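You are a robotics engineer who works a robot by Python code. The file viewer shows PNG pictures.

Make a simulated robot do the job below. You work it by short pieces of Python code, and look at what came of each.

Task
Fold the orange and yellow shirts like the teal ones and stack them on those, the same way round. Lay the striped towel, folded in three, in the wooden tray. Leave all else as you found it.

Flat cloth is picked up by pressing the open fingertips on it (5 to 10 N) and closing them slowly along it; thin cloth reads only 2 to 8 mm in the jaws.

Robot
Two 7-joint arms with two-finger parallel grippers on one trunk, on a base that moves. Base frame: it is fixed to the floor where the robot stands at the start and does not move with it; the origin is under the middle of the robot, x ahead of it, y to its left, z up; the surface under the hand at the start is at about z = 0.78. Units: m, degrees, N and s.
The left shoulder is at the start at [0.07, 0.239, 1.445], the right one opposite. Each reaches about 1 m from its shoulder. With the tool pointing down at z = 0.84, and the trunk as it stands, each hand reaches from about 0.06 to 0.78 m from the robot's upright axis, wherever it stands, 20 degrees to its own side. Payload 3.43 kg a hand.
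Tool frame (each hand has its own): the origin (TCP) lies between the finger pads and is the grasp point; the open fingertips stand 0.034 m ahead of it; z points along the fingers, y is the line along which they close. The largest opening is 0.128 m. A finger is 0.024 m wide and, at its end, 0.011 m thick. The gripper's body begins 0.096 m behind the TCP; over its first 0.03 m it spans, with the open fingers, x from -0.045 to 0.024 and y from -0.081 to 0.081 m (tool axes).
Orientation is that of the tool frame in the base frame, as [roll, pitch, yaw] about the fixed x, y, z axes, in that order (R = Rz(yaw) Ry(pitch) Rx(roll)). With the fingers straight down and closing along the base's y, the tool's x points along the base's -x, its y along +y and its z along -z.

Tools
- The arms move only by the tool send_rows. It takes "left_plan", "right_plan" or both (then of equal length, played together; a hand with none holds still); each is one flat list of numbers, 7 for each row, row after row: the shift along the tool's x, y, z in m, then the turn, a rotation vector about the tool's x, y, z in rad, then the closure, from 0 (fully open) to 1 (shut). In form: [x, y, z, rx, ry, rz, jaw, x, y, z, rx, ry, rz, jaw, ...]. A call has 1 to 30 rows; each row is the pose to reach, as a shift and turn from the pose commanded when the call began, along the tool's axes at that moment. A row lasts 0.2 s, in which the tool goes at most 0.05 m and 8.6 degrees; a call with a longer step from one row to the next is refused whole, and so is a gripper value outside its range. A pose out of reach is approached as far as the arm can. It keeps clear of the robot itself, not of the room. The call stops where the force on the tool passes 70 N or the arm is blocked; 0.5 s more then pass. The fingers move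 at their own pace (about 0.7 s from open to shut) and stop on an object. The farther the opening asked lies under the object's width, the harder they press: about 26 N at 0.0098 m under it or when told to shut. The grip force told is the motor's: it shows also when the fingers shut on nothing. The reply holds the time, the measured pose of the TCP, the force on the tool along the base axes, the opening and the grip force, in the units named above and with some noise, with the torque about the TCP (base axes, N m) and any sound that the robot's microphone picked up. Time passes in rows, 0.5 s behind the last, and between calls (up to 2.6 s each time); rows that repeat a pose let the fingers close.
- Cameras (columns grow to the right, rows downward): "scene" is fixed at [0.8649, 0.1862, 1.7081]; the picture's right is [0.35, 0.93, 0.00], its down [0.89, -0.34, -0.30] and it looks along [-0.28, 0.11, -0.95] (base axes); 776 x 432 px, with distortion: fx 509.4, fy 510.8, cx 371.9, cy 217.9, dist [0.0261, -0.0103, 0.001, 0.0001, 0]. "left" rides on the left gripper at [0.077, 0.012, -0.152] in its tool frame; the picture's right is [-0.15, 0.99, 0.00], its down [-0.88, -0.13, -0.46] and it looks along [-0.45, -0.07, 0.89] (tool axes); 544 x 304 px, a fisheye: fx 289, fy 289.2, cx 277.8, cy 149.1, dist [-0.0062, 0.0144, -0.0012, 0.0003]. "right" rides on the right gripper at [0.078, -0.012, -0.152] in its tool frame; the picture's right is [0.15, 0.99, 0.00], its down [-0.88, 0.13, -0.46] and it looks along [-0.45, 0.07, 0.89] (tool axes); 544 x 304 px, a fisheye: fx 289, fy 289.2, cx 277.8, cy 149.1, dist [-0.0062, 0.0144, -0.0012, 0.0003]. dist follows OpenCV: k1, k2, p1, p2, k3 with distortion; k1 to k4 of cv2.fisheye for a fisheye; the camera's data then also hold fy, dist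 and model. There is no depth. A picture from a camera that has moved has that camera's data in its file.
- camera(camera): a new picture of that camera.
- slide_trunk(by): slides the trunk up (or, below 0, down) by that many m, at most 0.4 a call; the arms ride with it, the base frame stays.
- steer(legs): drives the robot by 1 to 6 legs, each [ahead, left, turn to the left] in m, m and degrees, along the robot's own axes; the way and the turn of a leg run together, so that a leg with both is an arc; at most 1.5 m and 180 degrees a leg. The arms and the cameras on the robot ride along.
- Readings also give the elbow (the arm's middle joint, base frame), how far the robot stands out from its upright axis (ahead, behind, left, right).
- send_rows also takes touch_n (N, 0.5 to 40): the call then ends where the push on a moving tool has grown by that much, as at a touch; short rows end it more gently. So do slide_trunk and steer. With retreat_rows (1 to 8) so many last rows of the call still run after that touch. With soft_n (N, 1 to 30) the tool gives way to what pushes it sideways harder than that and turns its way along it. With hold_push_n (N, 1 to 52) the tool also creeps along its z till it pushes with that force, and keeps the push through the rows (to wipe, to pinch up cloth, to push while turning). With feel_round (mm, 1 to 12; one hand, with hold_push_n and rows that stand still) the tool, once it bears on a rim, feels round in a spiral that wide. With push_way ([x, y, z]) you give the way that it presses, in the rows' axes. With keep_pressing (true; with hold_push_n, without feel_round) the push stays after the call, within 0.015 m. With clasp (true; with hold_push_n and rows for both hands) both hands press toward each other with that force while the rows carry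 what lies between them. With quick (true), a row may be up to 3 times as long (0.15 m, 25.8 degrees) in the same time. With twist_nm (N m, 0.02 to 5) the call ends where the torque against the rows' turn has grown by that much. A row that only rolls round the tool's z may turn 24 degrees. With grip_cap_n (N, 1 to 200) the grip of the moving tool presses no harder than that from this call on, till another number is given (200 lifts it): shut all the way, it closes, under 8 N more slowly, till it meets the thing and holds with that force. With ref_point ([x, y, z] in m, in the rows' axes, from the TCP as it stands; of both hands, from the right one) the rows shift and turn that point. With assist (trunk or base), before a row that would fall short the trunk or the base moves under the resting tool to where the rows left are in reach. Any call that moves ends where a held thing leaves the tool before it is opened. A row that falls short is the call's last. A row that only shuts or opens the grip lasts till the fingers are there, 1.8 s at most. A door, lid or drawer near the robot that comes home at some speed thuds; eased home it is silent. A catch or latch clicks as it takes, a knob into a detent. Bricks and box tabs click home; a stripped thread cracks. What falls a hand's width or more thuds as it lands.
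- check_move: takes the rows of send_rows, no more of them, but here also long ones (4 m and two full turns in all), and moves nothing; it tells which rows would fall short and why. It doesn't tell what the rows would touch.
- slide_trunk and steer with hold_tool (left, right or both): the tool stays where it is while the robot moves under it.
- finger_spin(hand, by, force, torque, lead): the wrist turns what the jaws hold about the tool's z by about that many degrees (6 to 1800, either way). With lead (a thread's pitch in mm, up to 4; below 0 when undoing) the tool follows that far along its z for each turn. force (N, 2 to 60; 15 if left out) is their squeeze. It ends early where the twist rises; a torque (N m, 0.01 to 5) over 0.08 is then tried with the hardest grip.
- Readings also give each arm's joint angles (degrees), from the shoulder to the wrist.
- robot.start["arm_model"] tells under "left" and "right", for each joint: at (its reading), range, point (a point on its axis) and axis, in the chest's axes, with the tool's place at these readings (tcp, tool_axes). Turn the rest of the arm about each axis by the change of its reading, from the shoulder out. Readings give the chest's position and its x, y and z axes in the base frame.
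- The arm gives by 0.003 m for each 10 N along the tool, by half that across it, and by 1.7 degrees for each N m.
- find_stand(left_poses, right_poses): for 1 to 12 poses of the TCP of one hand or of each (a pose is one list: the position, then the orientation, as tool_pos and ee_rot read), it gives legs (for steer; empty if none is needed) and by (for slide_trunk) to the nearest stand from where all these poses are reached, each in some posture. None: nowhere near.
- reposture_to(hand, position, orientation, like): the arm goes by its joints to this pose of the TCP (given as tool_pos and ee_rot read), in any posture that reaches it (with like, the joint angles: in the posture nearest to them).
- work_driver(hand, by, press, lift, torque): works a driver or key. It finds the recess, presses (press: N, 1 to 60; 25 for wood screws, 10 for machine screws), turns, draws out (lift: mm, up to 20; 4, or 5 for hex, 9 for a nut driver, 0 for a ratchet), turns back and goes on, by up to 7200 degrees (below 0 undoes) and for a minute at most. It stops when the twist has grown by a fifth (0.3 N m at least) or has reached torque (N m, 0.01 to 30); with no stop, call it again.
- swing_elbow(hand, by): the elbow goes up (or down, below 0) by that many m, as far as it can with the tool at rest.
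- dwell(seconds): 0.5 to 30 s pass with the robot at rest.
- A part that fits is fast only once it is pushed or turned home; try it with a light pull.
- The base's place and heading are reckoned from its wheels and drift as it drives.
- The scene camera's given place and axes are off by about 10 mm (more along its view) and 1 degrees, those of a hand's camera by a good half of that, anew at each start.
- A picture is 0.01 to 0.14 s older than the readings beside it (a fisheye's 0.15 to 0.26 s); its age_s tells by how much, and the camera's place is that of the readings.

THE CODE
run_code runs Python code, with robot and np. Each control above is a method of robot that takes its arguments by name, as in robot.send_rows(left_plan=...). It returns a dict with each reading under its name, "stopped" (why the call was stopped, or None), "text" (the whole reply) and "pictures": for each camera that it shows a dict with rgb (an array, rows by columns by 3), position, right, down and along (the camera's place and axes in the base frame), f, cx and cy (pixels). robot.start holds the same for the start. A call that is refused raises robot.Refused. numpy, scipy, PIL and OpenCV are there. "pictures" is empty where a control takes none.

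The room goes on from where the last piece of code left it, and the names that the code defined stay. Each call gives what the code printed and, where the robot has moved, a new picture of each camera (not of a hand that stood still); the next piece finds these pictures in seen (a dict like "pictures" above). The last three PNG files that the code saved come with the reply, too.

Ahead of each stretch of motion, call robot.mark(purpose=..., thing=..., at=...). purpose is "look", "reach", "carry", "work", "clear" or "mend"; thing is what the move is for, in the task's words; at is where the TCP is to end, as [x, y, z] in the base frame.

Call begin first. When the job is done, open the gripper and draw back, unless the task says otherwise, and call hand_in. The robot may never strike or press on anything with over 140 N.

Request:
begin()

```text
The code runs in /workdir/runs/start0.
clock: 0.0
left_tool_pos: [0.4846, 0.4359, 1.0207]
left_ee_rot: [-179.9, -0.1, 180.0]
left_ft_force: [0.0, 0.0, 0.0]
left_moment: [0.0, 0.0, 0.0]
left_gripper_width: 0.128
left_grip_force: 0.1
left_joint angles: [26.4, 61.9, -37.1, 111.4, 64.0, -92.2, 35.9]
left_elbow: [0.19, 0.608, 1.26]
right_tool_pos: [0.6569, -0.0493, 0.9507]
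right_ee_rot: [-179.9, -0.1, -180.0]
right_ft_force: [0.0, 0.0, 0.0]
right_moment: [0.0, 0.0, 0.0]
right_gripper_width: 0.128
right_grip_force: 0.0
right_joint angles: [47.6, 8.0, -52.9, 70.7, 40.5, -97.3, 44.9]
right_elbow: [0.399, -0.274, 1.171]
trunk travel left (down, up): [-0.925, 0.015]
robot x, y, heading: [-0.0005, -0.0018, -0.0]
stands out: [0.71, 0.3, 0.7, 0.36]
chest position: [0.0054, 0.0024, 1.4446]
chest axes: [[1.0, 0.0, -0.0037], [0.0, 1.0, -0.0017], [0.0037, 0.0017, 1.0]]
at 0 s; pictures: scene, right, left
```

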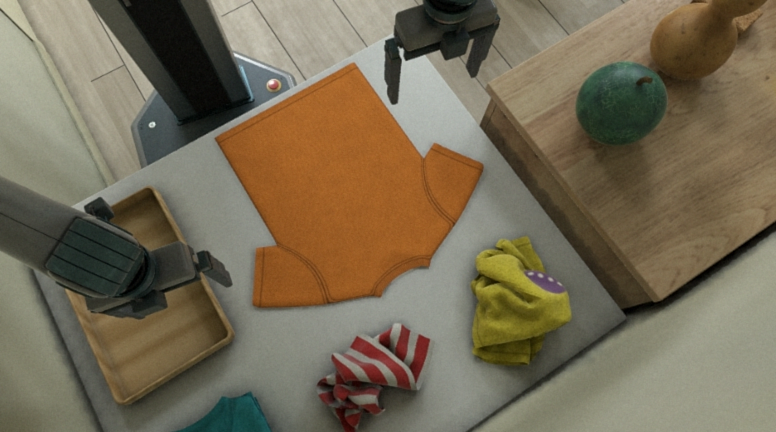

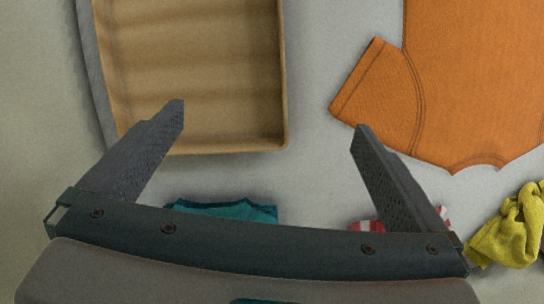

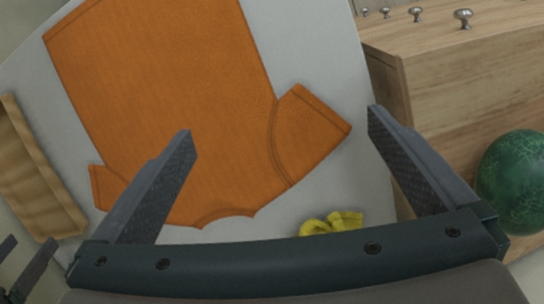

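```python
import cv2, os, json
from PIL import Image
S=robot.start
print(S.keys())
for k,v in S['pictures'].items():
    print(k,{a:(b if a!='rgb' else b.shape) for a,b in v.items()})
print(S['arm_model'])
print(S['text'])
def save(img,name,sc=2):
    im=cv2.resize(img,None,fx=sc,fy=sc,interpolation=cv2.INTER_CUBIC)
    Image.fromarray(im).save(name)
save(S['pictures']['scene']['rgb'],'scene.png',2)
save(S['pictures']['right']['rgb'],'right.png',2.5)
save(S['pictures']['left']['rgb'],'left.png',2.5)
```

```text
dict_keys(['stopped', 'text', 'clock', 'left_tool_pos', 'left_ee_rot', 'left_ft_force', 'left_moment', 'left_gripper_width', 'left_grip_force', 'left_joint angles', 'left_elbow', 'right_tool_pos', 'right_ee_rot', 'right_ft_force', 'right_moment', 'right_gripper_width', 'right_grip_force', 'right_joint angles', 'right_elbow', 'trunk travel left (down, up)', 'robot x, y, heading', 'stands out', 'chest position', 'chest axes', 'pictures', 'arm_model'])
scene {'position': array([0.8649, 0.1862, 1.7081]), 'right': array([0.355 , 0.9349, 0.    ]), 'down': array([ 0.8908, -0.3382, -0.3035]), 'along': array([-0.2837,  0.1077, -0.9528]), 'f': 509.4, 'cx': 371.9, 'cy': 217.9, 'fy': 510.8, 'dist': array([ 0.0261, -0.0103,  0.001 ,  0.0001,  0.    ]), 'model': 'radial', 'age_s': 0.048, 'rgb': (432, 776, 3)}
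right {'position': array([ 0.5791, -0.0612,  1.1036]), 'right': array([-1.461e-01,  9.892e-01,  1.000e-04]), 'down': array([0.8814, 0.1301, 0.454 ]), 'along': array([ 0.4492,  0.0664, -0.8909]), 'f': 289.0, 'cx': 277.8, 'cy': 149.1, 'fy': 289.2, 'dist': array([-0.0062,  0.0144, -0.0012,  0.0003]), 'model': 'fisheye', 'age_s': 0.215, 'rgb': (304, 544, 3)}
left {'position': array([0.4075, 0.4473, 1.1732]), 'right': array([ 0.1467,  0.9891, -0.0016]), 'down': array([ 0.8816, -0.13  ,  0.4538]), 'along': array([ 0.4487, -0.0679, -0.8911]), 'f': 289.0, 'cx': 277.8, 'cy': 149.1, 'fy': 289.2, 'dist': array([-0.0062,  0.0144, -0.0012,  0.0003]), 'model': 'fisheye', 'age_s': 0.204, 'rgb': (304, 544, 3)}
{'left': {'at': [26.36, 61.95, -37.08, 111.44, 64.02, -92.21, 35.91], 'range': [[-66.0, 170.0], [-23.0, 147.0], [-147.0, 147.0], [2.0, 144.0], [-164.0, 164.0], [-115.0, 115.0], [-172.0, 172.0]], 'point': [[0.0646, 0.1609, 0.0009], [0.0646, 0.2371, 0.001], [0.0917, 0.3506, -0.0529], [0.1858, 0.6062, -0.1825], [0.2907, 0.5664, -0.1921], [0.4758, 0.4322, -0.1825], [0.4761, 0.4323, -0.2375]], 'axis': [[0.0, -1.0, -0.0017], [0.8944, -0.0007, 0.4473], [-0.2103, -0.8832, 0.4191], [-0.2244, -0.3737, -0.9], [-0.8088, 0.5866, -0.0419], [-0.587, -0.8096, -0.0042], [-0.0052, -0.0014, 1.0]], 'slides': [False, False, False, False, False, False, False], 'tcp': [0.477, 0.4325, -0.4185], 'tool_axes': [[-1.0, 0.0005, -0.0052], [0.0005, 1.0, 0.0014], [0.0052, 0.0014, -1.0]]}, 'right': {'at': [47.55, 8.04, -52.9, 70.74, 40.55, -97.28, 44.85], 'range': [[-66.0, 170.0], [-23.0, 147.0], [-147.0, 147.0], [2.0, 144.0], [-164.0, 164.0], [-115.0, 115.0], [-172.0, 172.0]], 'point': [[0.0646, -0.1657, 0.0003], [0.0646, -0.2418, 0.0002], [0.1589, -0.2597, -0.0854], [0.3946, -0.2755, -0.2728], [0.4877, -0.213,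 -0.2831], [0.6485, -0.0529, -0.2528], [0.6488, -0.0528, -0.3078]], 'axis': [[0.0, -1.0, -0.0017], [-0.6722, 0.0012, -0.7404], [0.7331, -0.1388, -0.6658], [0.4737, -0.5983, 0.6463], [0.7026, 0.6992, 0.1324], [0.7052, -0.709, 0.0025], [0.0058, 0.0022, -1.0]], 'slides': [False, False, False, False, False, False, False], 'tcp': [0.6498, -0.0524, -0.4888], 'tool_axes': [[-1.0, 0.0001, -0.0058], [0.0001, 1.0, 0.0022], [0.0058, 0.0022, -1.0]]}}
clock: 0.0
left_tool_pos: [0.4846, 0.4359, 1.0207]
left_ee_rot: [-179.9, -0.1, 180.0]
left_ft_force: [0.0, 0.0, 0.0]
left_moment: [0.0, 0.0, 0.0]
left_gripper_width: 0.128
left_grip_force: 0.1
left_joint angles: [26.4, 61.9, -37.1, 111.4, 64.0, -92.2, 35.9]
left_elbow: [0.19, 0.608, 1.26]
right_tool_pos: [0.6569, -0.0493, 0.9507]
right_ee_rot: [-179.9, -0.1, -180.0]
right_ft_force: [0.0, 0.0, 0.0]
right_moment: [0.0, 0.0, 0.0]
right_gripper_width: 0.128
right_grip_force: 0.0
right_joint angles: [47.6, 8.0, -52.9, 70.7, 40.5, -97.3, 44.9]
right_elbow: [0.399, -0.274, 1.171]
trunk travel left (down, up): [-0.925, 0.015]
robot x, y, heading: [-0.0005, -0.0018, -0.0]
stands out: [0.71, 0.3, 0.7, 0.36]
chest position: [0.0054, 0.0024, 1.4446]
chest axes: [[1.0, 0.0, -0.0037], [0.0, 1.0, -0.0017], [0.0037, 0.0017, 1.0]]
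at 0 s; pictures: scene.png, right.png, left.png
```

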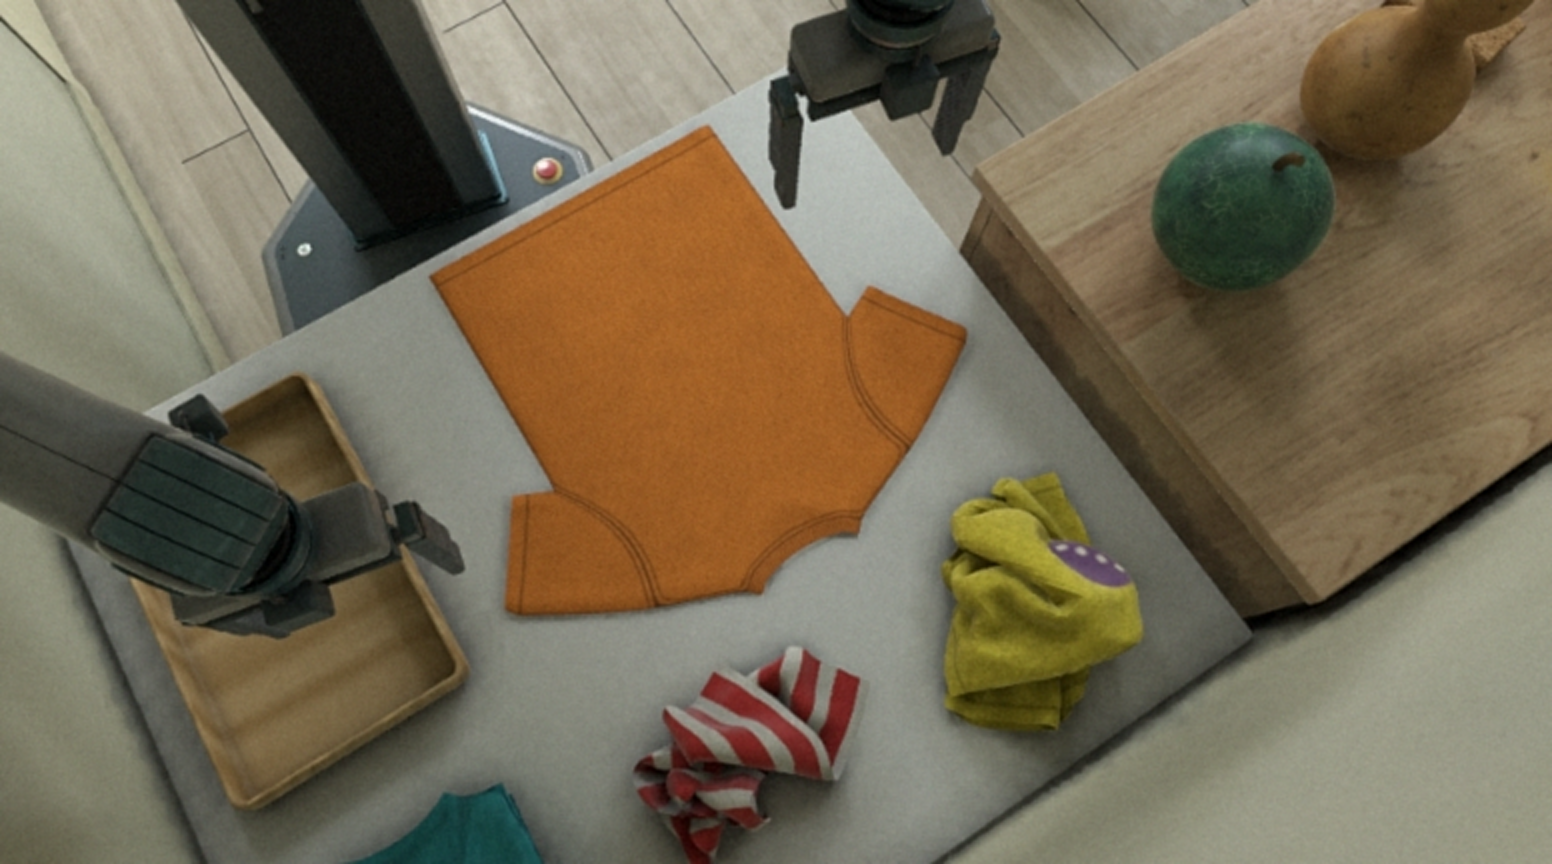

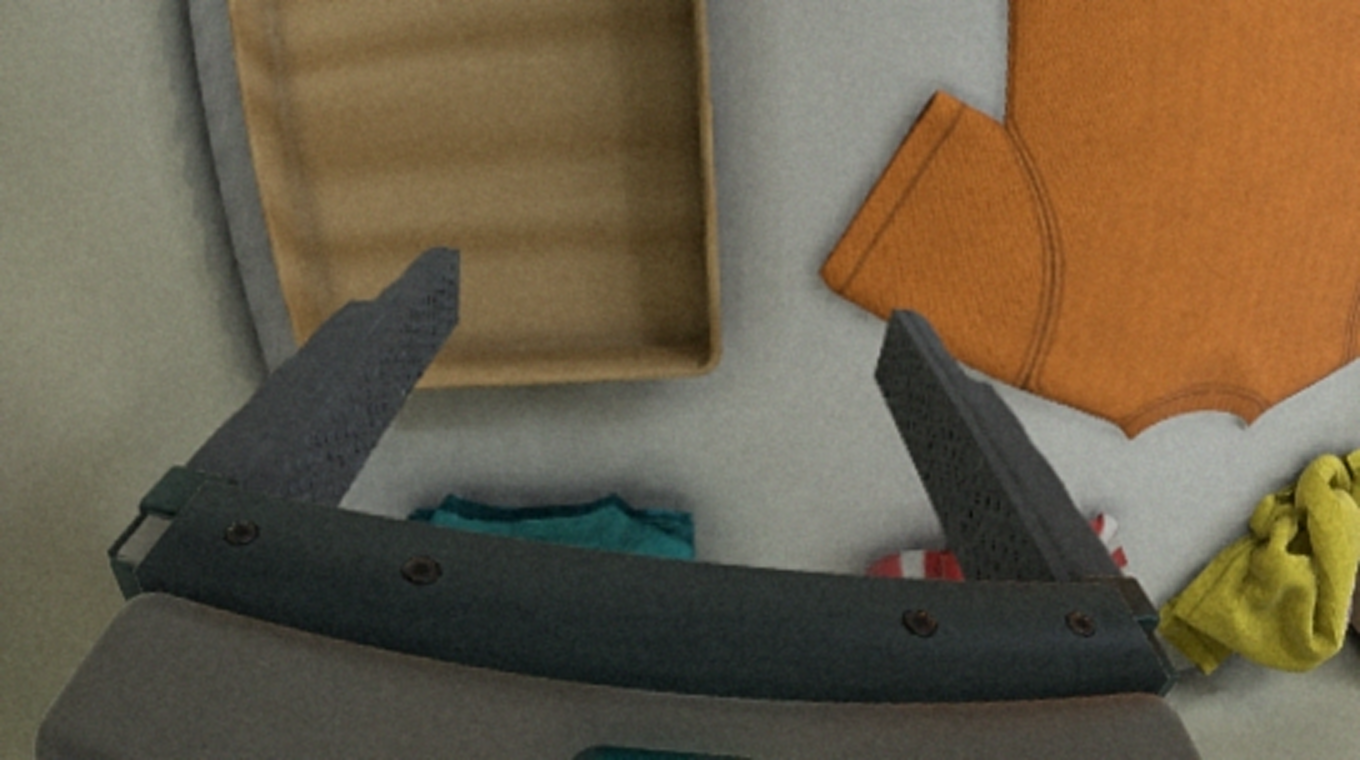

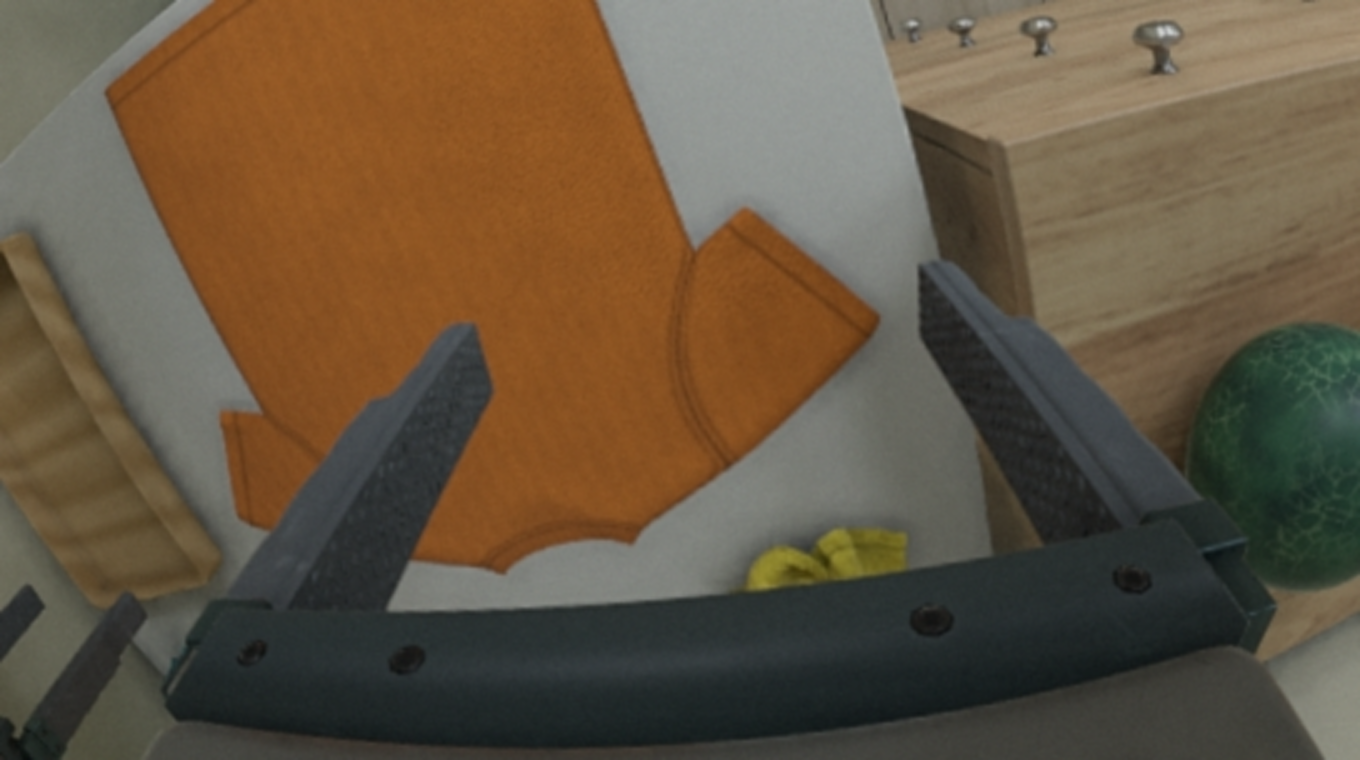

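```python
from scipy.spatial.transform import Rotation as Rot
def camR(p): return np.array([p['right'],p['down'],p['along']],float)
def proj(p,P):
    P=np.asarray(P,float); sh=P.shape[:-1]
    Q=(P.reshape(-1,3)-p['position'])@camR(p).T
    d=p['dist']
    if p['model']=='fisheye':
        r=np.hypot(Q[:,0],Q[:,1])+1e-12; th=np.arctan2(r,Q[:,2])
        td=th*(1+d[0]*th**2+d[1]*th**4+d[2]*th**6+d[3]*th**8)
        x=Q[:,0]/r*td; y=Q[:,1]/r*td
    else:
        a=Q[:,0]/Q[:,2]; b=Q[:,1]/Q[:,2]; r2=a*a+b*b
        k=1+d[0]*r2+d[1]*r2**2+d[4]*r2**3
        x=a*k+2*d[2]*a*b+d[3]*(r2+2*a*a); y=b*k+d[2]*(r2+2*b*b)+2*d[3]*a*b
    return np.stack([p['f']*x+p['cx'],p['fy']*y+p['cy']],-1).reshape(*sh,2)
def ray(p,uv):
    uv=np.asarray(uv,float).reshape(-1,1,2)
    K=np.array([[p['f'],0,p['cx']],[0,p['fy'],p['cy']],[0,0,1]])
    if p['model']=='fisheye': n=cv2.fisheye.undistortPoints(uv,K,np.array(p['dist']))
    else: n=cv2.undistortPoints(uv,K,np.array(p['dist']))
    n=n.reshape(-1,2); D=np.c_[n,np.ones(len(n))]@camR(p)
    return D/np.linalg.norm(D,axis=1,keepdims=True)
def unproj(p,uv,z=0.78):
    D=ray(p,uv); t=(z-p['position'][2])/D[:,2]
    return p['position']+D*t[:,None]
def tri(obs):
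    A=np.zeros((3,3));b=np.zeros(3)
    for p,uv in obs:
        d=ray(p,uv)[0]; M=np.eye(3)-np.outer(d,d); A+=M; b+=M@p['position']
    X=np.linalg.solve(A,b)
    return X,[np.round(proj(p,X)-np.array(uv),1) for p,uv in obs]
def topdown(p,name=None,z=0.78,xr=(0.2,1.2),yr=(-0.4,0.7),res=0.001,grid=0.05,pts=None):
    # picture: up = +x, left = +y
    xs=np.arange(xr[1],xr[0],-res); ys=np.arange(yr[1],yr[0],-res)
    X,Y=np.meshgrid(xs,ys,indexing='ij')
    uv=proj(p,np.stack([X,Y,np.full_like(X,z)],-1)).astype(np.float32)
    im=cv2.remap(p['rgb'],uv[...,0],uv[...,1],cv2.INTER_CUBIC)
    if name:
        o=im.copy(); ov=im.copy()
        if grid:
            for x in np.arange(np.ceil(xr[0]/grid)*grid,xr[1],grid):
                r=int(round((xr[1]-x)/res)); cv2.line(ov,(0,r),(o.shape[1],r),(255,255,255),1)
            for y in np.arange(np.ceil(yr[0]/grid)*grid,yr[1],grid):
                c=int(round((yr[1]-y)/res)); cv2.line(ov,(c,0),(c,o.shape[0]),(255,255,255),1)
            o=cv2.addWeighted(o,0.75,ov,0.25,0)
            for x in np.arange(np.ceil(xr[0]/grid)*grid,xr[1],grid):
                r=int(round((xr[1]-x)/res)); cv2.putText(o,'%.2f'%x,(2,r-2),0,0.42,(255,255,0),1,cv2.LINE_AA)
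            for y in np.arange(np.ceil(yr[0]/grid)*grid,yr[1],grid):
                c=int(round((yr[1]-y)/res)); cv2.putText(o,'%.2f'%y,(c-14,12),0,0.42,(255,255,0),1,cv2.LINE_AA)
        if pts is not None:
            for q in pts:
                cv2.circle(o,(int(round((yr[1]-q[1])/res)),int(round((xr[1]-q[0])/res))),4,(0,0,255),1,cv2.LINE_AA)
        Image.fromarray(o).save(name)
    return im
P0=S['pictures']
topdown(P0['scene'],'td_scene.png');topdown(P0['right'],'td_right.png');topdown(P0['left'],'td_left.png')
sc,rr,ll=P0['scene'],P0['right'],P0['left']
h=lambda u,v,s:((u+.5)/s-.5,(v+.5)/s-.5)
print(tri([(sc,h(507,611,2)),(rr,h(820,272,2.5)),(ll,h(240,519,2.5))]))
print(tri([(sc,h(513,495,2)),(rr,h(938,91,2.5)),(ll,h(220,410,2.5))]))
print(tri([(sc,h(761,594,2)),(rr,h(1130,438,2.5)),(ll,h(504,574,2.5))]))
print(tri([(sc,h(858,535,2)),(rr,h(1249,427,2.5)),(ll,h(635,545,2.5))]))
print(tri([(sc,h(967,328,2)),(ll,h(880,317,2.5))]))
print(tri([(sc,h(431,276,2)),(ll,h(105,93,2.5))]))
```

```text
(array([0.67697121, 0.02496783, 0.77939622]), [array([-1.9,  6.7]), array([ 9.3, -1. ]), array([-2.6, -2.5])])
(array([0.57814599, 0.0614729 , 0.77963248]), [array([-1.3,  7.5]), array([ 9.4, -2.7]), array([-2.1, -2.7])])
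(array([0.74566809, 0.24648675, 0.7777491 ]), [array([-0.6,  7.1]), array([ 7.2, -0.6]), array([-2.2, -3.3])])
(array([0.72704723, 0.35156056, 0.77737963]), [array([0.2, 6.9]), array([ 6.3, -0.2]), array([-2.5, -4. ])])
(array([0.5711848 , 0.52628559, 0.80832992]), [array([ 0.2, -0. ]), array([-0.2, -0. ])])
(array([0.33479248, 0.06211286, 0.79176262]), [array([2.9, 3.1]), array([-3.5, -2.5])])
at 0 s; pictures: td_scene.png, td_right.png, td_left.png
```

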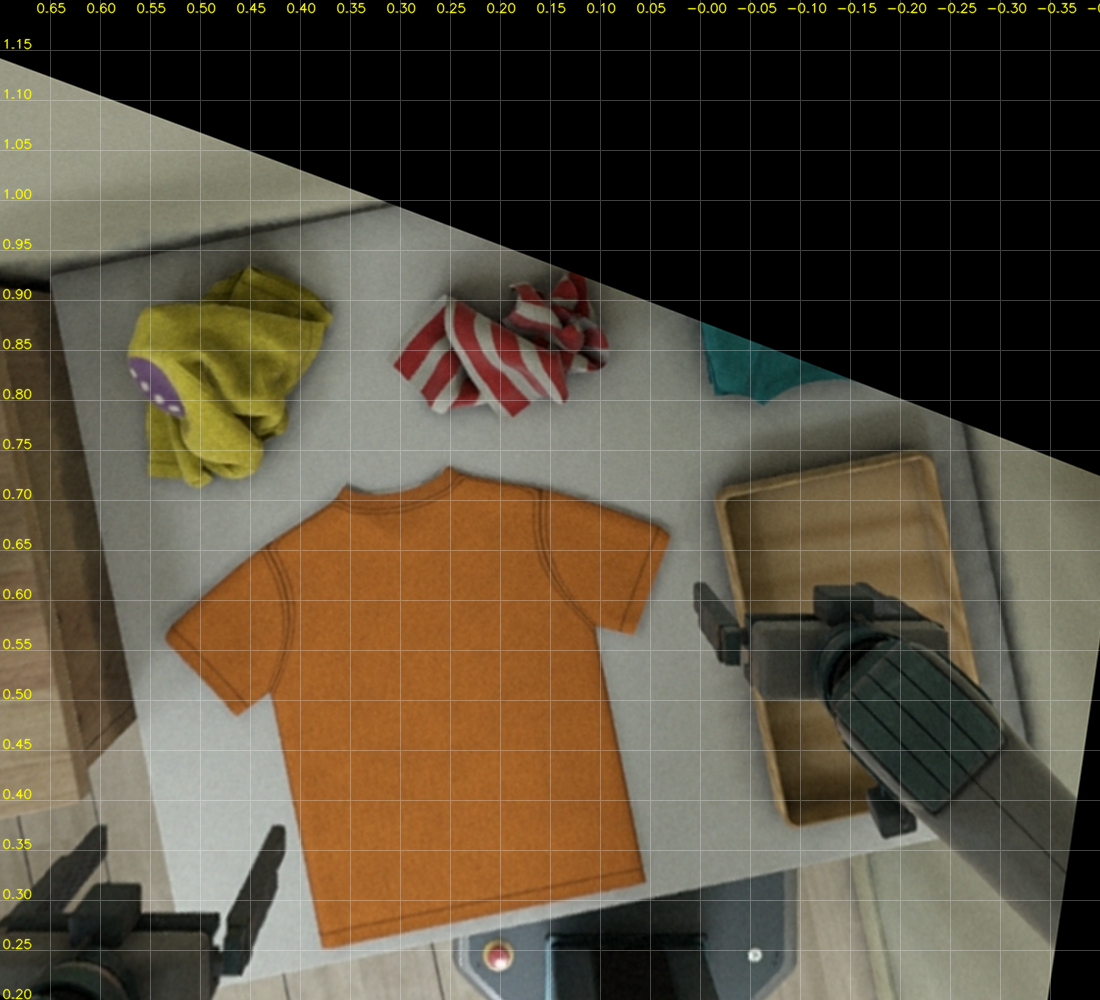

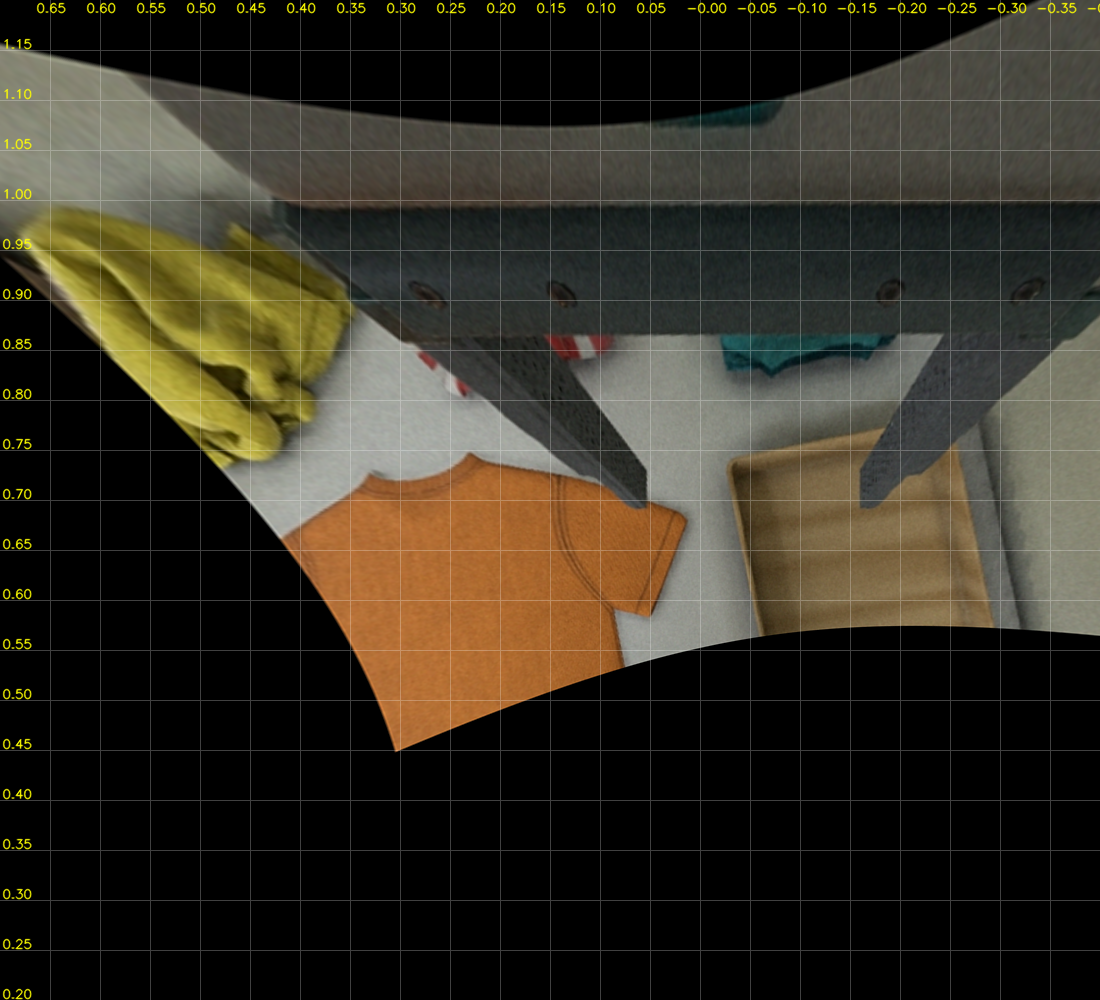

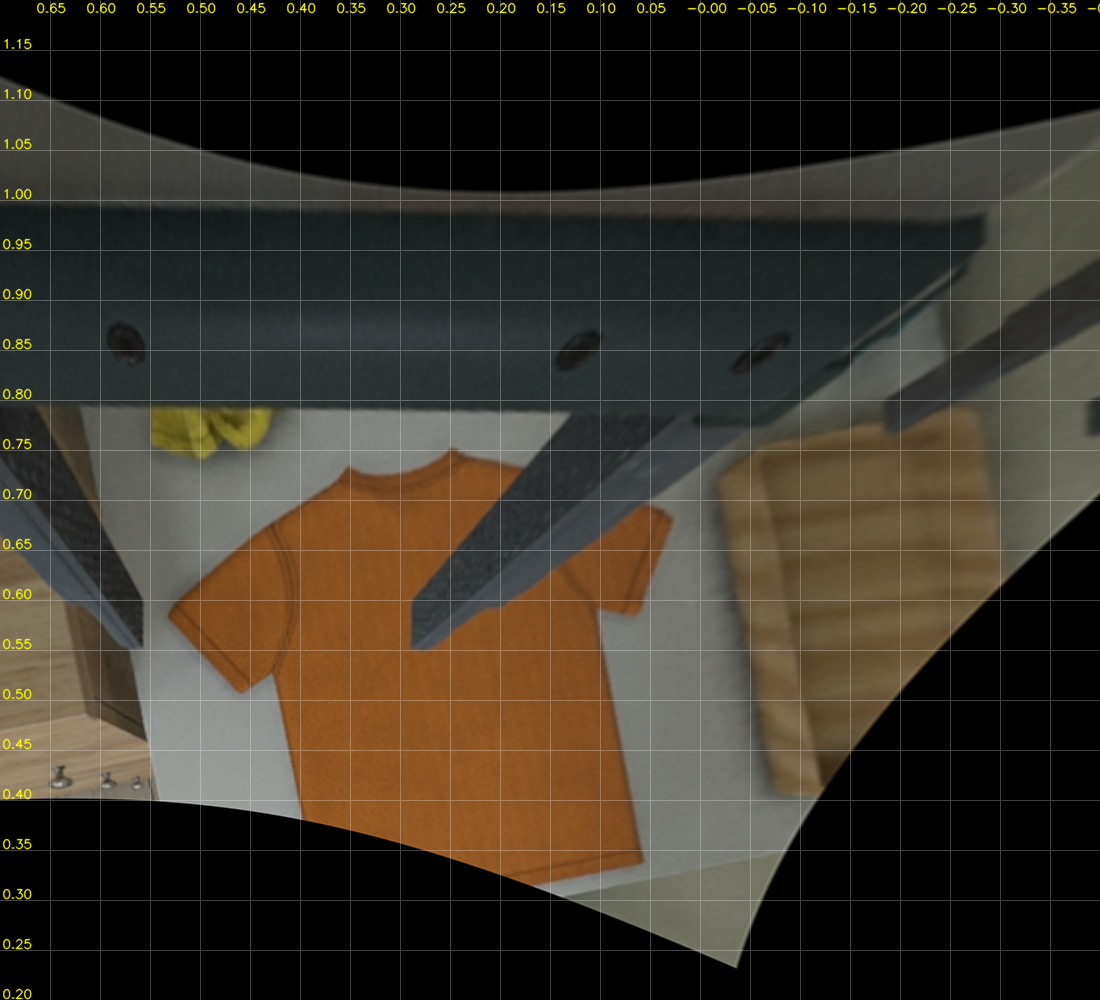

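```python
from scipy.spatial.transform import Slerp
from scipy.interpolate import PchipInterpolator, CubicSpline
LAST=dict(S)
JAW={'left':0.0,'right':0.0}
def upd(r):
    global LAST
    for k,v in r.items():
        if k not in('pictures',): LAST[k]=v
    return r
def cur(h):
    return np.array(LAST[h+'_tool_pos'],float), Rot.from_euler('xyz',LAST[h+'_ee_rot'],degrees=True)
RD=Rot.from_matrix(np.diag([-1.,1,-1]))
def ori(yaw=0,tilt=0,tdir=0):
    # fingers down, closing line turned by yaw from base y; then fingers lean by tilt toward heading tdir
    ax=np.array([np.sin(np.radians(tdir)),-np.cos(np.radians(tdir)),0])
    return Rot.from_rotvec(ax*np.radians(tilt))*Rot.from_euler('z',yaw,degrees=True)*RD
def to_rows(h,poses,start=None):
    p0,R0=start if start is not None else cur(h)
    out=[]
    for p,R,j in poses:
        out+=list(R0.inv().apply(np.array(p)-p0))+list((R0.inv()*R).as_rotvec())+[float(np.clip(j,0,1))]
    return [float(x) for x in out]
def brief(r):
    s='t=%.1f stop=%s'%(r['clock'],r['stopped'])
    for h in('left','right'):
        s+='\n %s p=%s rot=%s F=%s w=%.4f g=%.1f q=%s el=%s'%(h[0].upper(),r[h+'_tool_pos'],r[h+'_ee_rot'],r[h+'_ft_force'],r[h+'_gripper_width'],r[h+'_grip_force'],r[h+'_joint angles'],r[h+'_elbow'])
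    print(s)
pl=[(np.array([0.82,-0.09,1.03]),ori(8,14,8),0)]
r=robot.check_move(right_plan=to_rows('right',pl)); print(r['text'])
print(ori(0,14,0).apply([0,0,1]))
import inspect
print([m for m in dir(robot) if not m.startswith('_')])
```

```text
every row is in reach
[ 0.2419219   0.         -0.97029573]
['Refused', 'start']
at 0 s; pictures: scene
```

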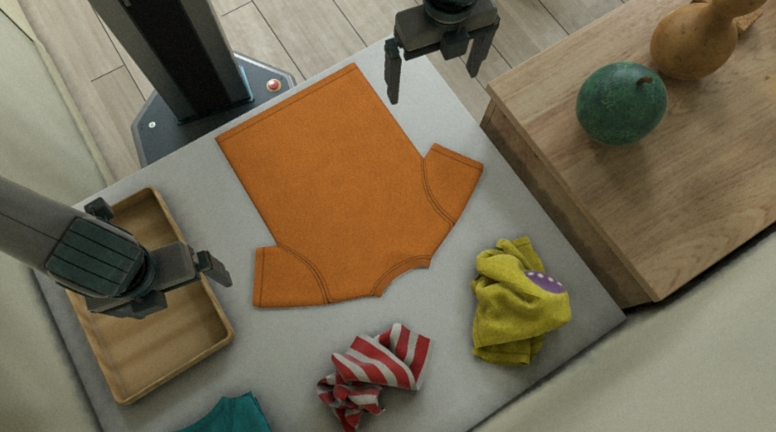

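```python
def path(h,wps,n=None,v=0.04,w=7.0,start=None,j0=None,ease=True,smooth=True):
    """wps: list of (pos,Rot or None,jaw or None). returns list of poses on a smooth path"""
    p0,R0=start if start is not None else cur(h)
    Ps=[np.array(p0)];Rs=[R0];Js=[JAW[h] if j0 is None else j0]
    for p,R,j in wps:
        Ps.append(np.array(p,float));Rs.append(R if R is not None else Rs[-1]);Js.append(j if j is not None else Js[-1])
    d=[max(np.linalg.norm(Ps[i+1]-Ps[i])/v,np.degrees((Rs[i].inv()*Rs[i+1]).magnitude())/w,1e-3) for i in range(len(Ps)-1)]
    s=np.r_[0,np.cumsum(d)]
    fp=PchipInterpolator(s,np.array(Ps)) if (smooth and len(Ps)>2) else (lambda t:np.array([np.interp(t,s,np.array(Ps)[:,k]) for k in range(3)]).T)
    fr=Slerp(s,Rot.concatenate(Rs))
    N=n or max(1,int(np.ceil(s[-1]+(1.0 if ease else 0))))
    while True:
        u=np.arange(1,N+1)/N
        if ease and N>=4:
            wt=np.ones(N);wt[0]=wt[-1]=0.5
            u=np.cumsum(wt)/wt.sum()
        t=np.clip(u*s[-1],0,s[-1])
        out=[(fp(np.array([x]))[0],fr(x),float(np.interp(x,s,Js))) for x in t]
        pp=[Ps[0]]+[o[0] for o in out];RR=[Rs[0]]+[o[1] for o in out]
        ok=all(np.linalg.norm(pp[i+1]-pp[i])<0.049 and np.degrees((RR[i].inv()*RR[i+1]).magnitude())<8.4 for i in range(N))
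        if ok or n: return out
        N+=1
def play(L=None,R=None,quiet=False,**kw):
    n=max(len(L or []),len(R or []))
    if L and len(L)<n: L=L+[L[-1]]*(n-len(L))
    if R and len(R)<n: R=R+[R[-1]]*(n-len(R))
    i=0
    while i<n:
        m=n-i if n-i<=30 else (int(np.ceil((n-i)/2)) if n-i<=60 else 30)
        a={}
        if L: a['left_plan']=to_rows('left',L[i:i+m])
        if R: a['right_plan']=to_rows('right',R[i:i+m])
        r=upd(robot.send_rows(**a,**kw))
        if L: JAW['left']=L[i+m-1][2]
        if R: JAW['right']=R[i+m-1][2]
        i+=m
        if r['stopped']: break
    if not quiet: brief(r)
    return r
def both(Lw,Rw,**k):
    n=max(len(path('left',Lw,**k)),len(path('right',Rw,**k)))
    return path('left',Lw,n=n,**k),path('right',Rw,n=n,**k)
def cam(c):
    r=robot.camera(camera=c); return r['pictures'][c]
print('wall on floor',unproj(sc,[h(75,100,2),h(215,370,2)],0.0), 'table edge at wall',unproj(sc,[h(65,545,2),h(205,860,2)],0.78))
robot.mark(purpose='look',thing='teal shirts',at=[0.82,-0.09,1.03])
r=play(R=path('right',[([0.82,-0.09,1.03],ori(8,14,8),0)]))
print(r['text'])
V1=cam('right'); save(V1['rgb'],'a.png',2.5); topdown(V1,'b.png',z=0.80,xr=(0.7,1.2),yr=(-0.35,0.35),res=0.0006)
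```

```text
wall on floor [[-7.46402171e-01 -5.94025130e-01 -2.22044605e-16]
 [-9.56113421e-02 -4.60315239e-01  0.00000000e+00]] table edge at wall [[ 0.46462153 -0.32769656  0.78      ]
 [ 0.77494278 -0.26257361  0.78      ]]
t=1.8 stop=None
 L p=[0.4843, 0.4362, 1.0205] rot=[-179.8, -0.2, 180.0] F=[0.5, 0.0, 0.3] w=0.1280 g=0.1 q=[26.3, 62.0, -37.0, 111.5, 64.1, -92.1, 35.9] el=[0.19, 0.609, 1.261]
 R p=[0.8202, -0.0904, 1.0303] rot=[179.8, 13.9, -171.9] F=[0.4, 0.5, 1.4] w=0.1280 g=0.1 q=[61.6, 5.2, -50.2, 48.1, 39.7, -81.3, 22.8] el=[0.457, -0.254, 1.259]
clock: 1.8
left_tool_pos: [0.4843, 0.4362, 1.0205]
left_ee_rot: [-179.8, -0.2, 180.0]
left_ft_force: [0.5, 0.0, 0.3]
left_moment: [0.0, 0.09, 0.01]
left_gripper_width: 0.128
left_grip_force: 0.1
left_joint angles: [26.3, 62.0, -37.0, 111.5, 64.1, -92.1, 35.9]
left_elbow: [0.19, 0.609, 1.261]
right_tool_pos: [0.8202, -0.0904, 1.0303]
right_ee_rot: [179.8, 13.9, -171.9]
right_ft_force: [0.4, 0.5, 1.4]
right_moment: [-0.1, 0.12, -0.02]
right_gripper_width: 0.128
right_grip_force: 0.1
right_joint angles: [61.6, 5.2, -50.2, 48.1, 39.7, -81.3, 22.8]
right_elbow: [0.457, -0.254, 1.259]
right joints allow a turn about the tool's z of: [180.0, -200.0]
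trunk travel left (down, up): [-0.925, 0.015]
robot x, y, heading: [-0.0005, -0.0018, -0.0]
stands out: [0.85, 0.3, 0.7, 0.34]
chest position: [0.0058, 0.0022, 1.4445]
chest axes: [[1.0, 0.0, -0.004], [0.0, 1.0, -0.0015], [0.004, 0.0015, 1.0]]
at 2 s; pictures: scene, right, a.png, b.png
```

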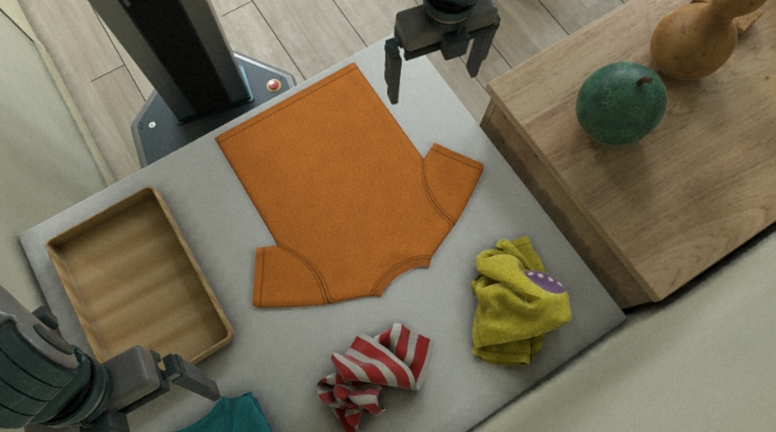

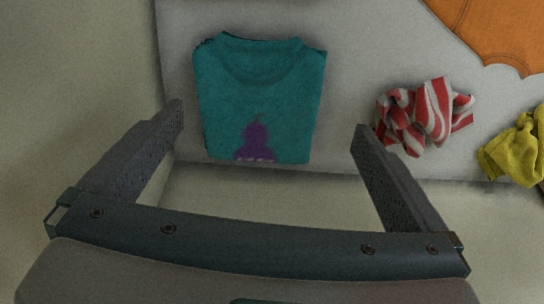

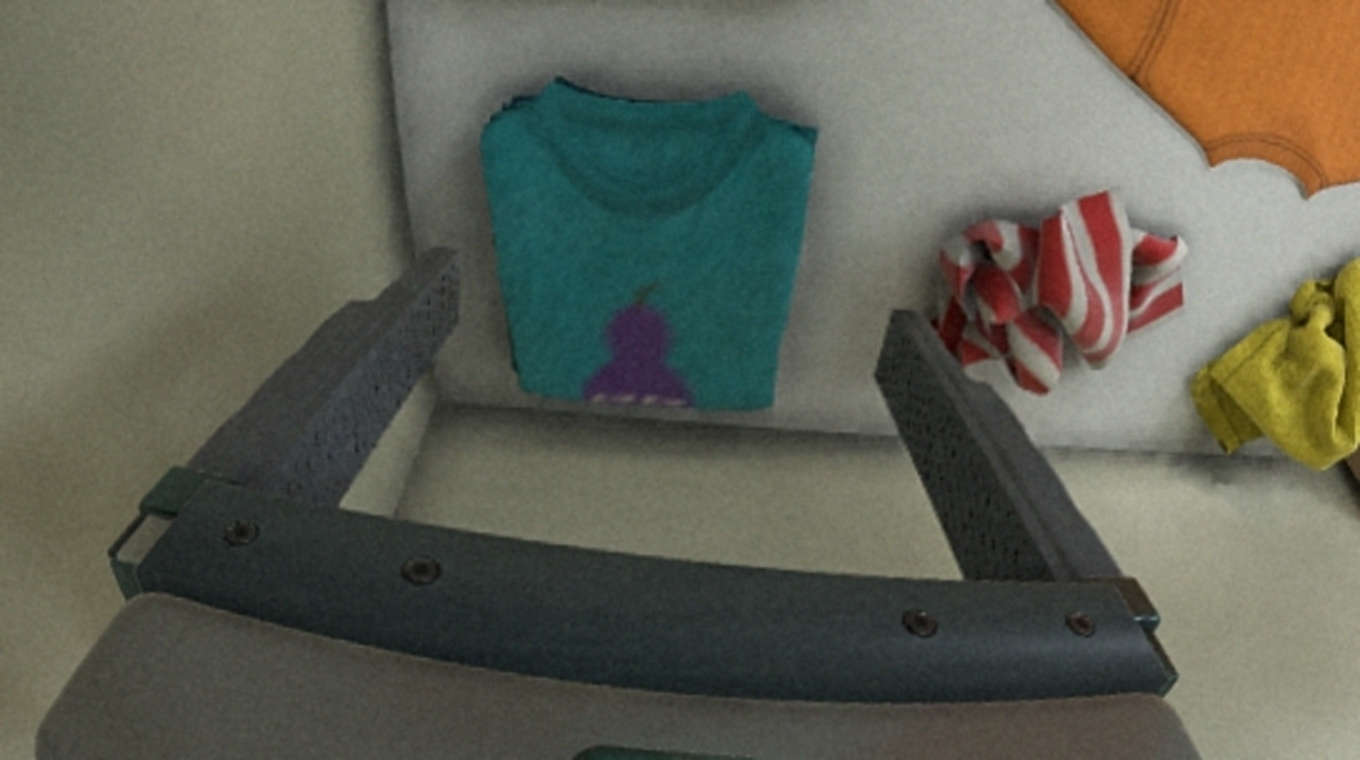

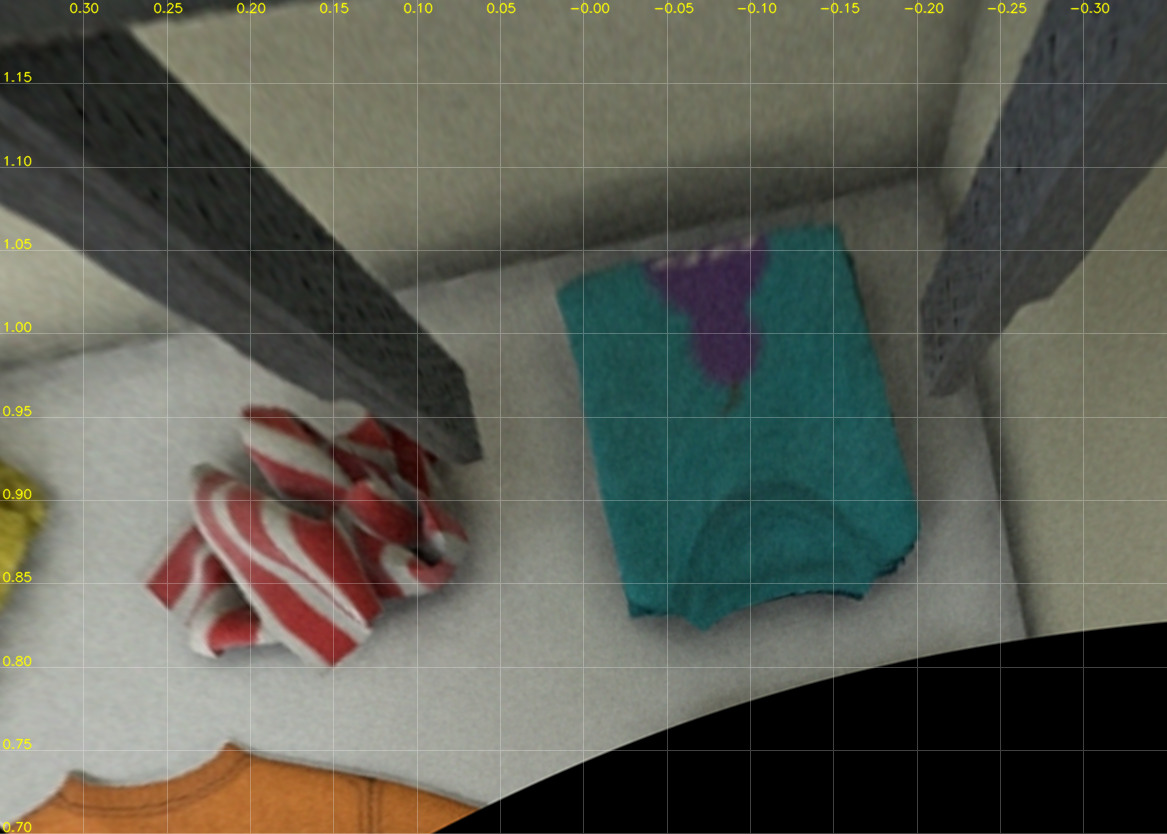

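```python
def avgcam(c,n=4):
    ps=[cam(c) for _ in range(n)]
    p=dict(ps[-1]); p['rgb']=np.mean([q['rgb'].astype(np.float32) for q in ps],0).round().astype(np.uint8); return p
SC1=avgcam('scene'); V1=avgcam('right'); V1L=avgcam('left')
ST1=dict(LAST)
def crop(img,c,r=24,s=8,marks=()):
    u,v=int(round(c[0])),int(round(c[1]))
    pad=cv2.copyMakeBorder(img,r,r,r,r,cv2.BORDER_CONSTANT)
    t=pad[v:v+2*r+1,u:u+2*r+1]
    t=cv2.resize(t,None,fx=s,fy=s,interpolation=cv2.INTER_CUBIC)
    t=np.clip(255*(t/255.)**0.7,0,255).astype(np.uint8)
    for m in marks:
        cv2.circle(t,(int((m[0]-u+r+.5)*s),int((m[1]-v+r+.5)*s)),3,(255,0,0),-1)
    cv2.putText(t,'%d,%d'%(u,v),(3,14),0,0.5,(255,255,0),1)
    cv2.drawMarker(t,(int((r+.5)*s),int((r+.5)*s)),(0,255,0),cv2.MARKER_CROSS,8,1)
    return t
def tipcorners(st,h,side):
    p=np.array(st[h+'_tool_pos']);R=Rot.from_euler('xyz',st[h+'_ee_rot'],degrees=True);w=st[h+'_gripper_width']/2
    return p+R.apply([[x,side*y,0.034] for y in(w,w+0.011) for x in(-0.012,0.012)])
rows=[]
for p,hh in((V1,'right'),(V1L,'left'),(SC1,'right'),(SC1,'left')):
    row=[]
    for side in(-1,1):
        m=proj(p,tipcorners(ST1,hh,side)); print(hh,side,m.round(1).tolist()); row.append(crop(p['rgb'],m.mean(0),marks=m))
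    rows.append(np.hstack(row))
Image.fromarray(np.vstack([np.hstack(rows[:2]),np.hstack(rows[2:])])).save('a.png')
g=lambda im,ga=0.7:np.clip(255*(im/255.)**ga,0,255).astype(np.uint8)
save(g(V1['rgb'][10:190,170:350]),'b.png',6)
save(SC1['rgb'],'c.png',2)
```

```text
right -1 [[188.9, 131.6], [189.8, 100.3], [174.8, 129.8], [175.0, 98.7]]
right 1 [[359.9, 154.1], [368.4, 125.1], [373.0, 155.9], [381.9, 127.3]]
left -1 [[196.2, 154.1], [187.6, 124.9], [183.0, 156.0], [174.0, 127.3]]
left 1 [[367.8, 131.2], [367.0, 99.8], [381.9, 129.3], [381.7, 98.2]]
right -1 [[114.9, 470.9], [110.8, 452.3], [106.5, 475.7], [102.5, 457.0]]
right 1 [[210.0, 416.7], [204.4, 399.6], [217.9, 412.2], [212.1, 395.2]]
Traceback (most recent call last):
  File "code5", line 26, in <module>
    rows.append(np.hstack(row))
                ~~~~~~~~~^^^^^
ValueError: all the input array dimensions except for the concatenation axis must match exactly, but along dimension 0, the array at index 0 has size 128 and the array at index 1 has size 392
at 2 s; pictures: none, as the robot has not moved
```

```python
def crop(img,c,r=24,s=8,marks=()):
    u,v=int(round(c[0])),int(round(c[1]))
    B=300
    pad=cv2.copyMakeBorder(img,B,B,B,B,cv2.BORDER_CONSTANT)
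    t=pad[v+B-r:v+B+r+1,u+B-r:u+B+r+1]
    t=cv2.resize(t,None,fx=s,fy=s,interpolation=cv2.INTER_CUBIC)
    t=np.clip(255*(t/255.)**0.7,0,255).astype(np.uint8)
    for m in marks:
        cv2.circle(t,(int((m[0]-u+r+.5)*s),int((m[1]-v+r+.5)*s)),3,(255,0,0),-1)
    cv2.putText(t,'%d,%d'%(u,v),(3,14),0,0.5,(255,255,0),1)
    cv2.drawMarker(t,(int((r+.5)*s),int((r+.5)*s)),(0,255,0),cv2.MARKER_CROSS,8,1)
    return t
rows=[]
for p,hh,st in((V1,'right',ST1),(V1L,'left',ST1),(sc,'right',S),(SC1,'left',ST1)):
    row=[]
    for side in(-1,1):
        m=proj(p,tipcorners(st,hh,side)); print(hh,side,m.round(1).tolist()); row.append(crop(p['rgb'],m.mean(0),marks=m))
    rows.append(np.hstack(row))
Image.fromarray(np.vstack([np.hstack(rows[:2]),np.hstack(rows[2:])])).save('a.png')
g=lambda im,ga=0.7:np.clip(255*(im/255.)**ga,0,255).astype(np.uint8)
save(g(V1['rgb'][10:190,170:350]),'b.png',6)
save(SC1['rgb'],'c.png',2)
```

```text
right -1 [[188.9, 131.6], [189.8, 100.3], [174.8, 129.8], [175.0, 98.7]]
right 1 [[359.9, 154.1], [368.4, 125.1], [373.0, 155.9], [381.9, 127.3]]
left -1 [[196.2, 154.1], [187.6, 124.9], [183.0, 156.0], [174.0, 127.3]]
left 1 [[367.8, 131.2], [367.0, 99.8], [381.9, 129.3], [381.7, 98.2]]
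right -1 [[141.4, 328.3], [137.8, 313.3], [134.1, 331.0], [130.6, 316.0]]
right 1 [[223.4, 298.0], [219.2, 283.6], [230.3, 295.4], [226.1, 281.1]]
left -1 [[398.8, 109.4], [393.3, 96.9], [392.4, 111.6], [386.9, 99.1]]
left 1 [[472.3, 84.4], [466.3, 72.3], [478.6, 82.3], [472.5, 70.2]]
at 2 s; pictures: a.png, b.png, c.png
```

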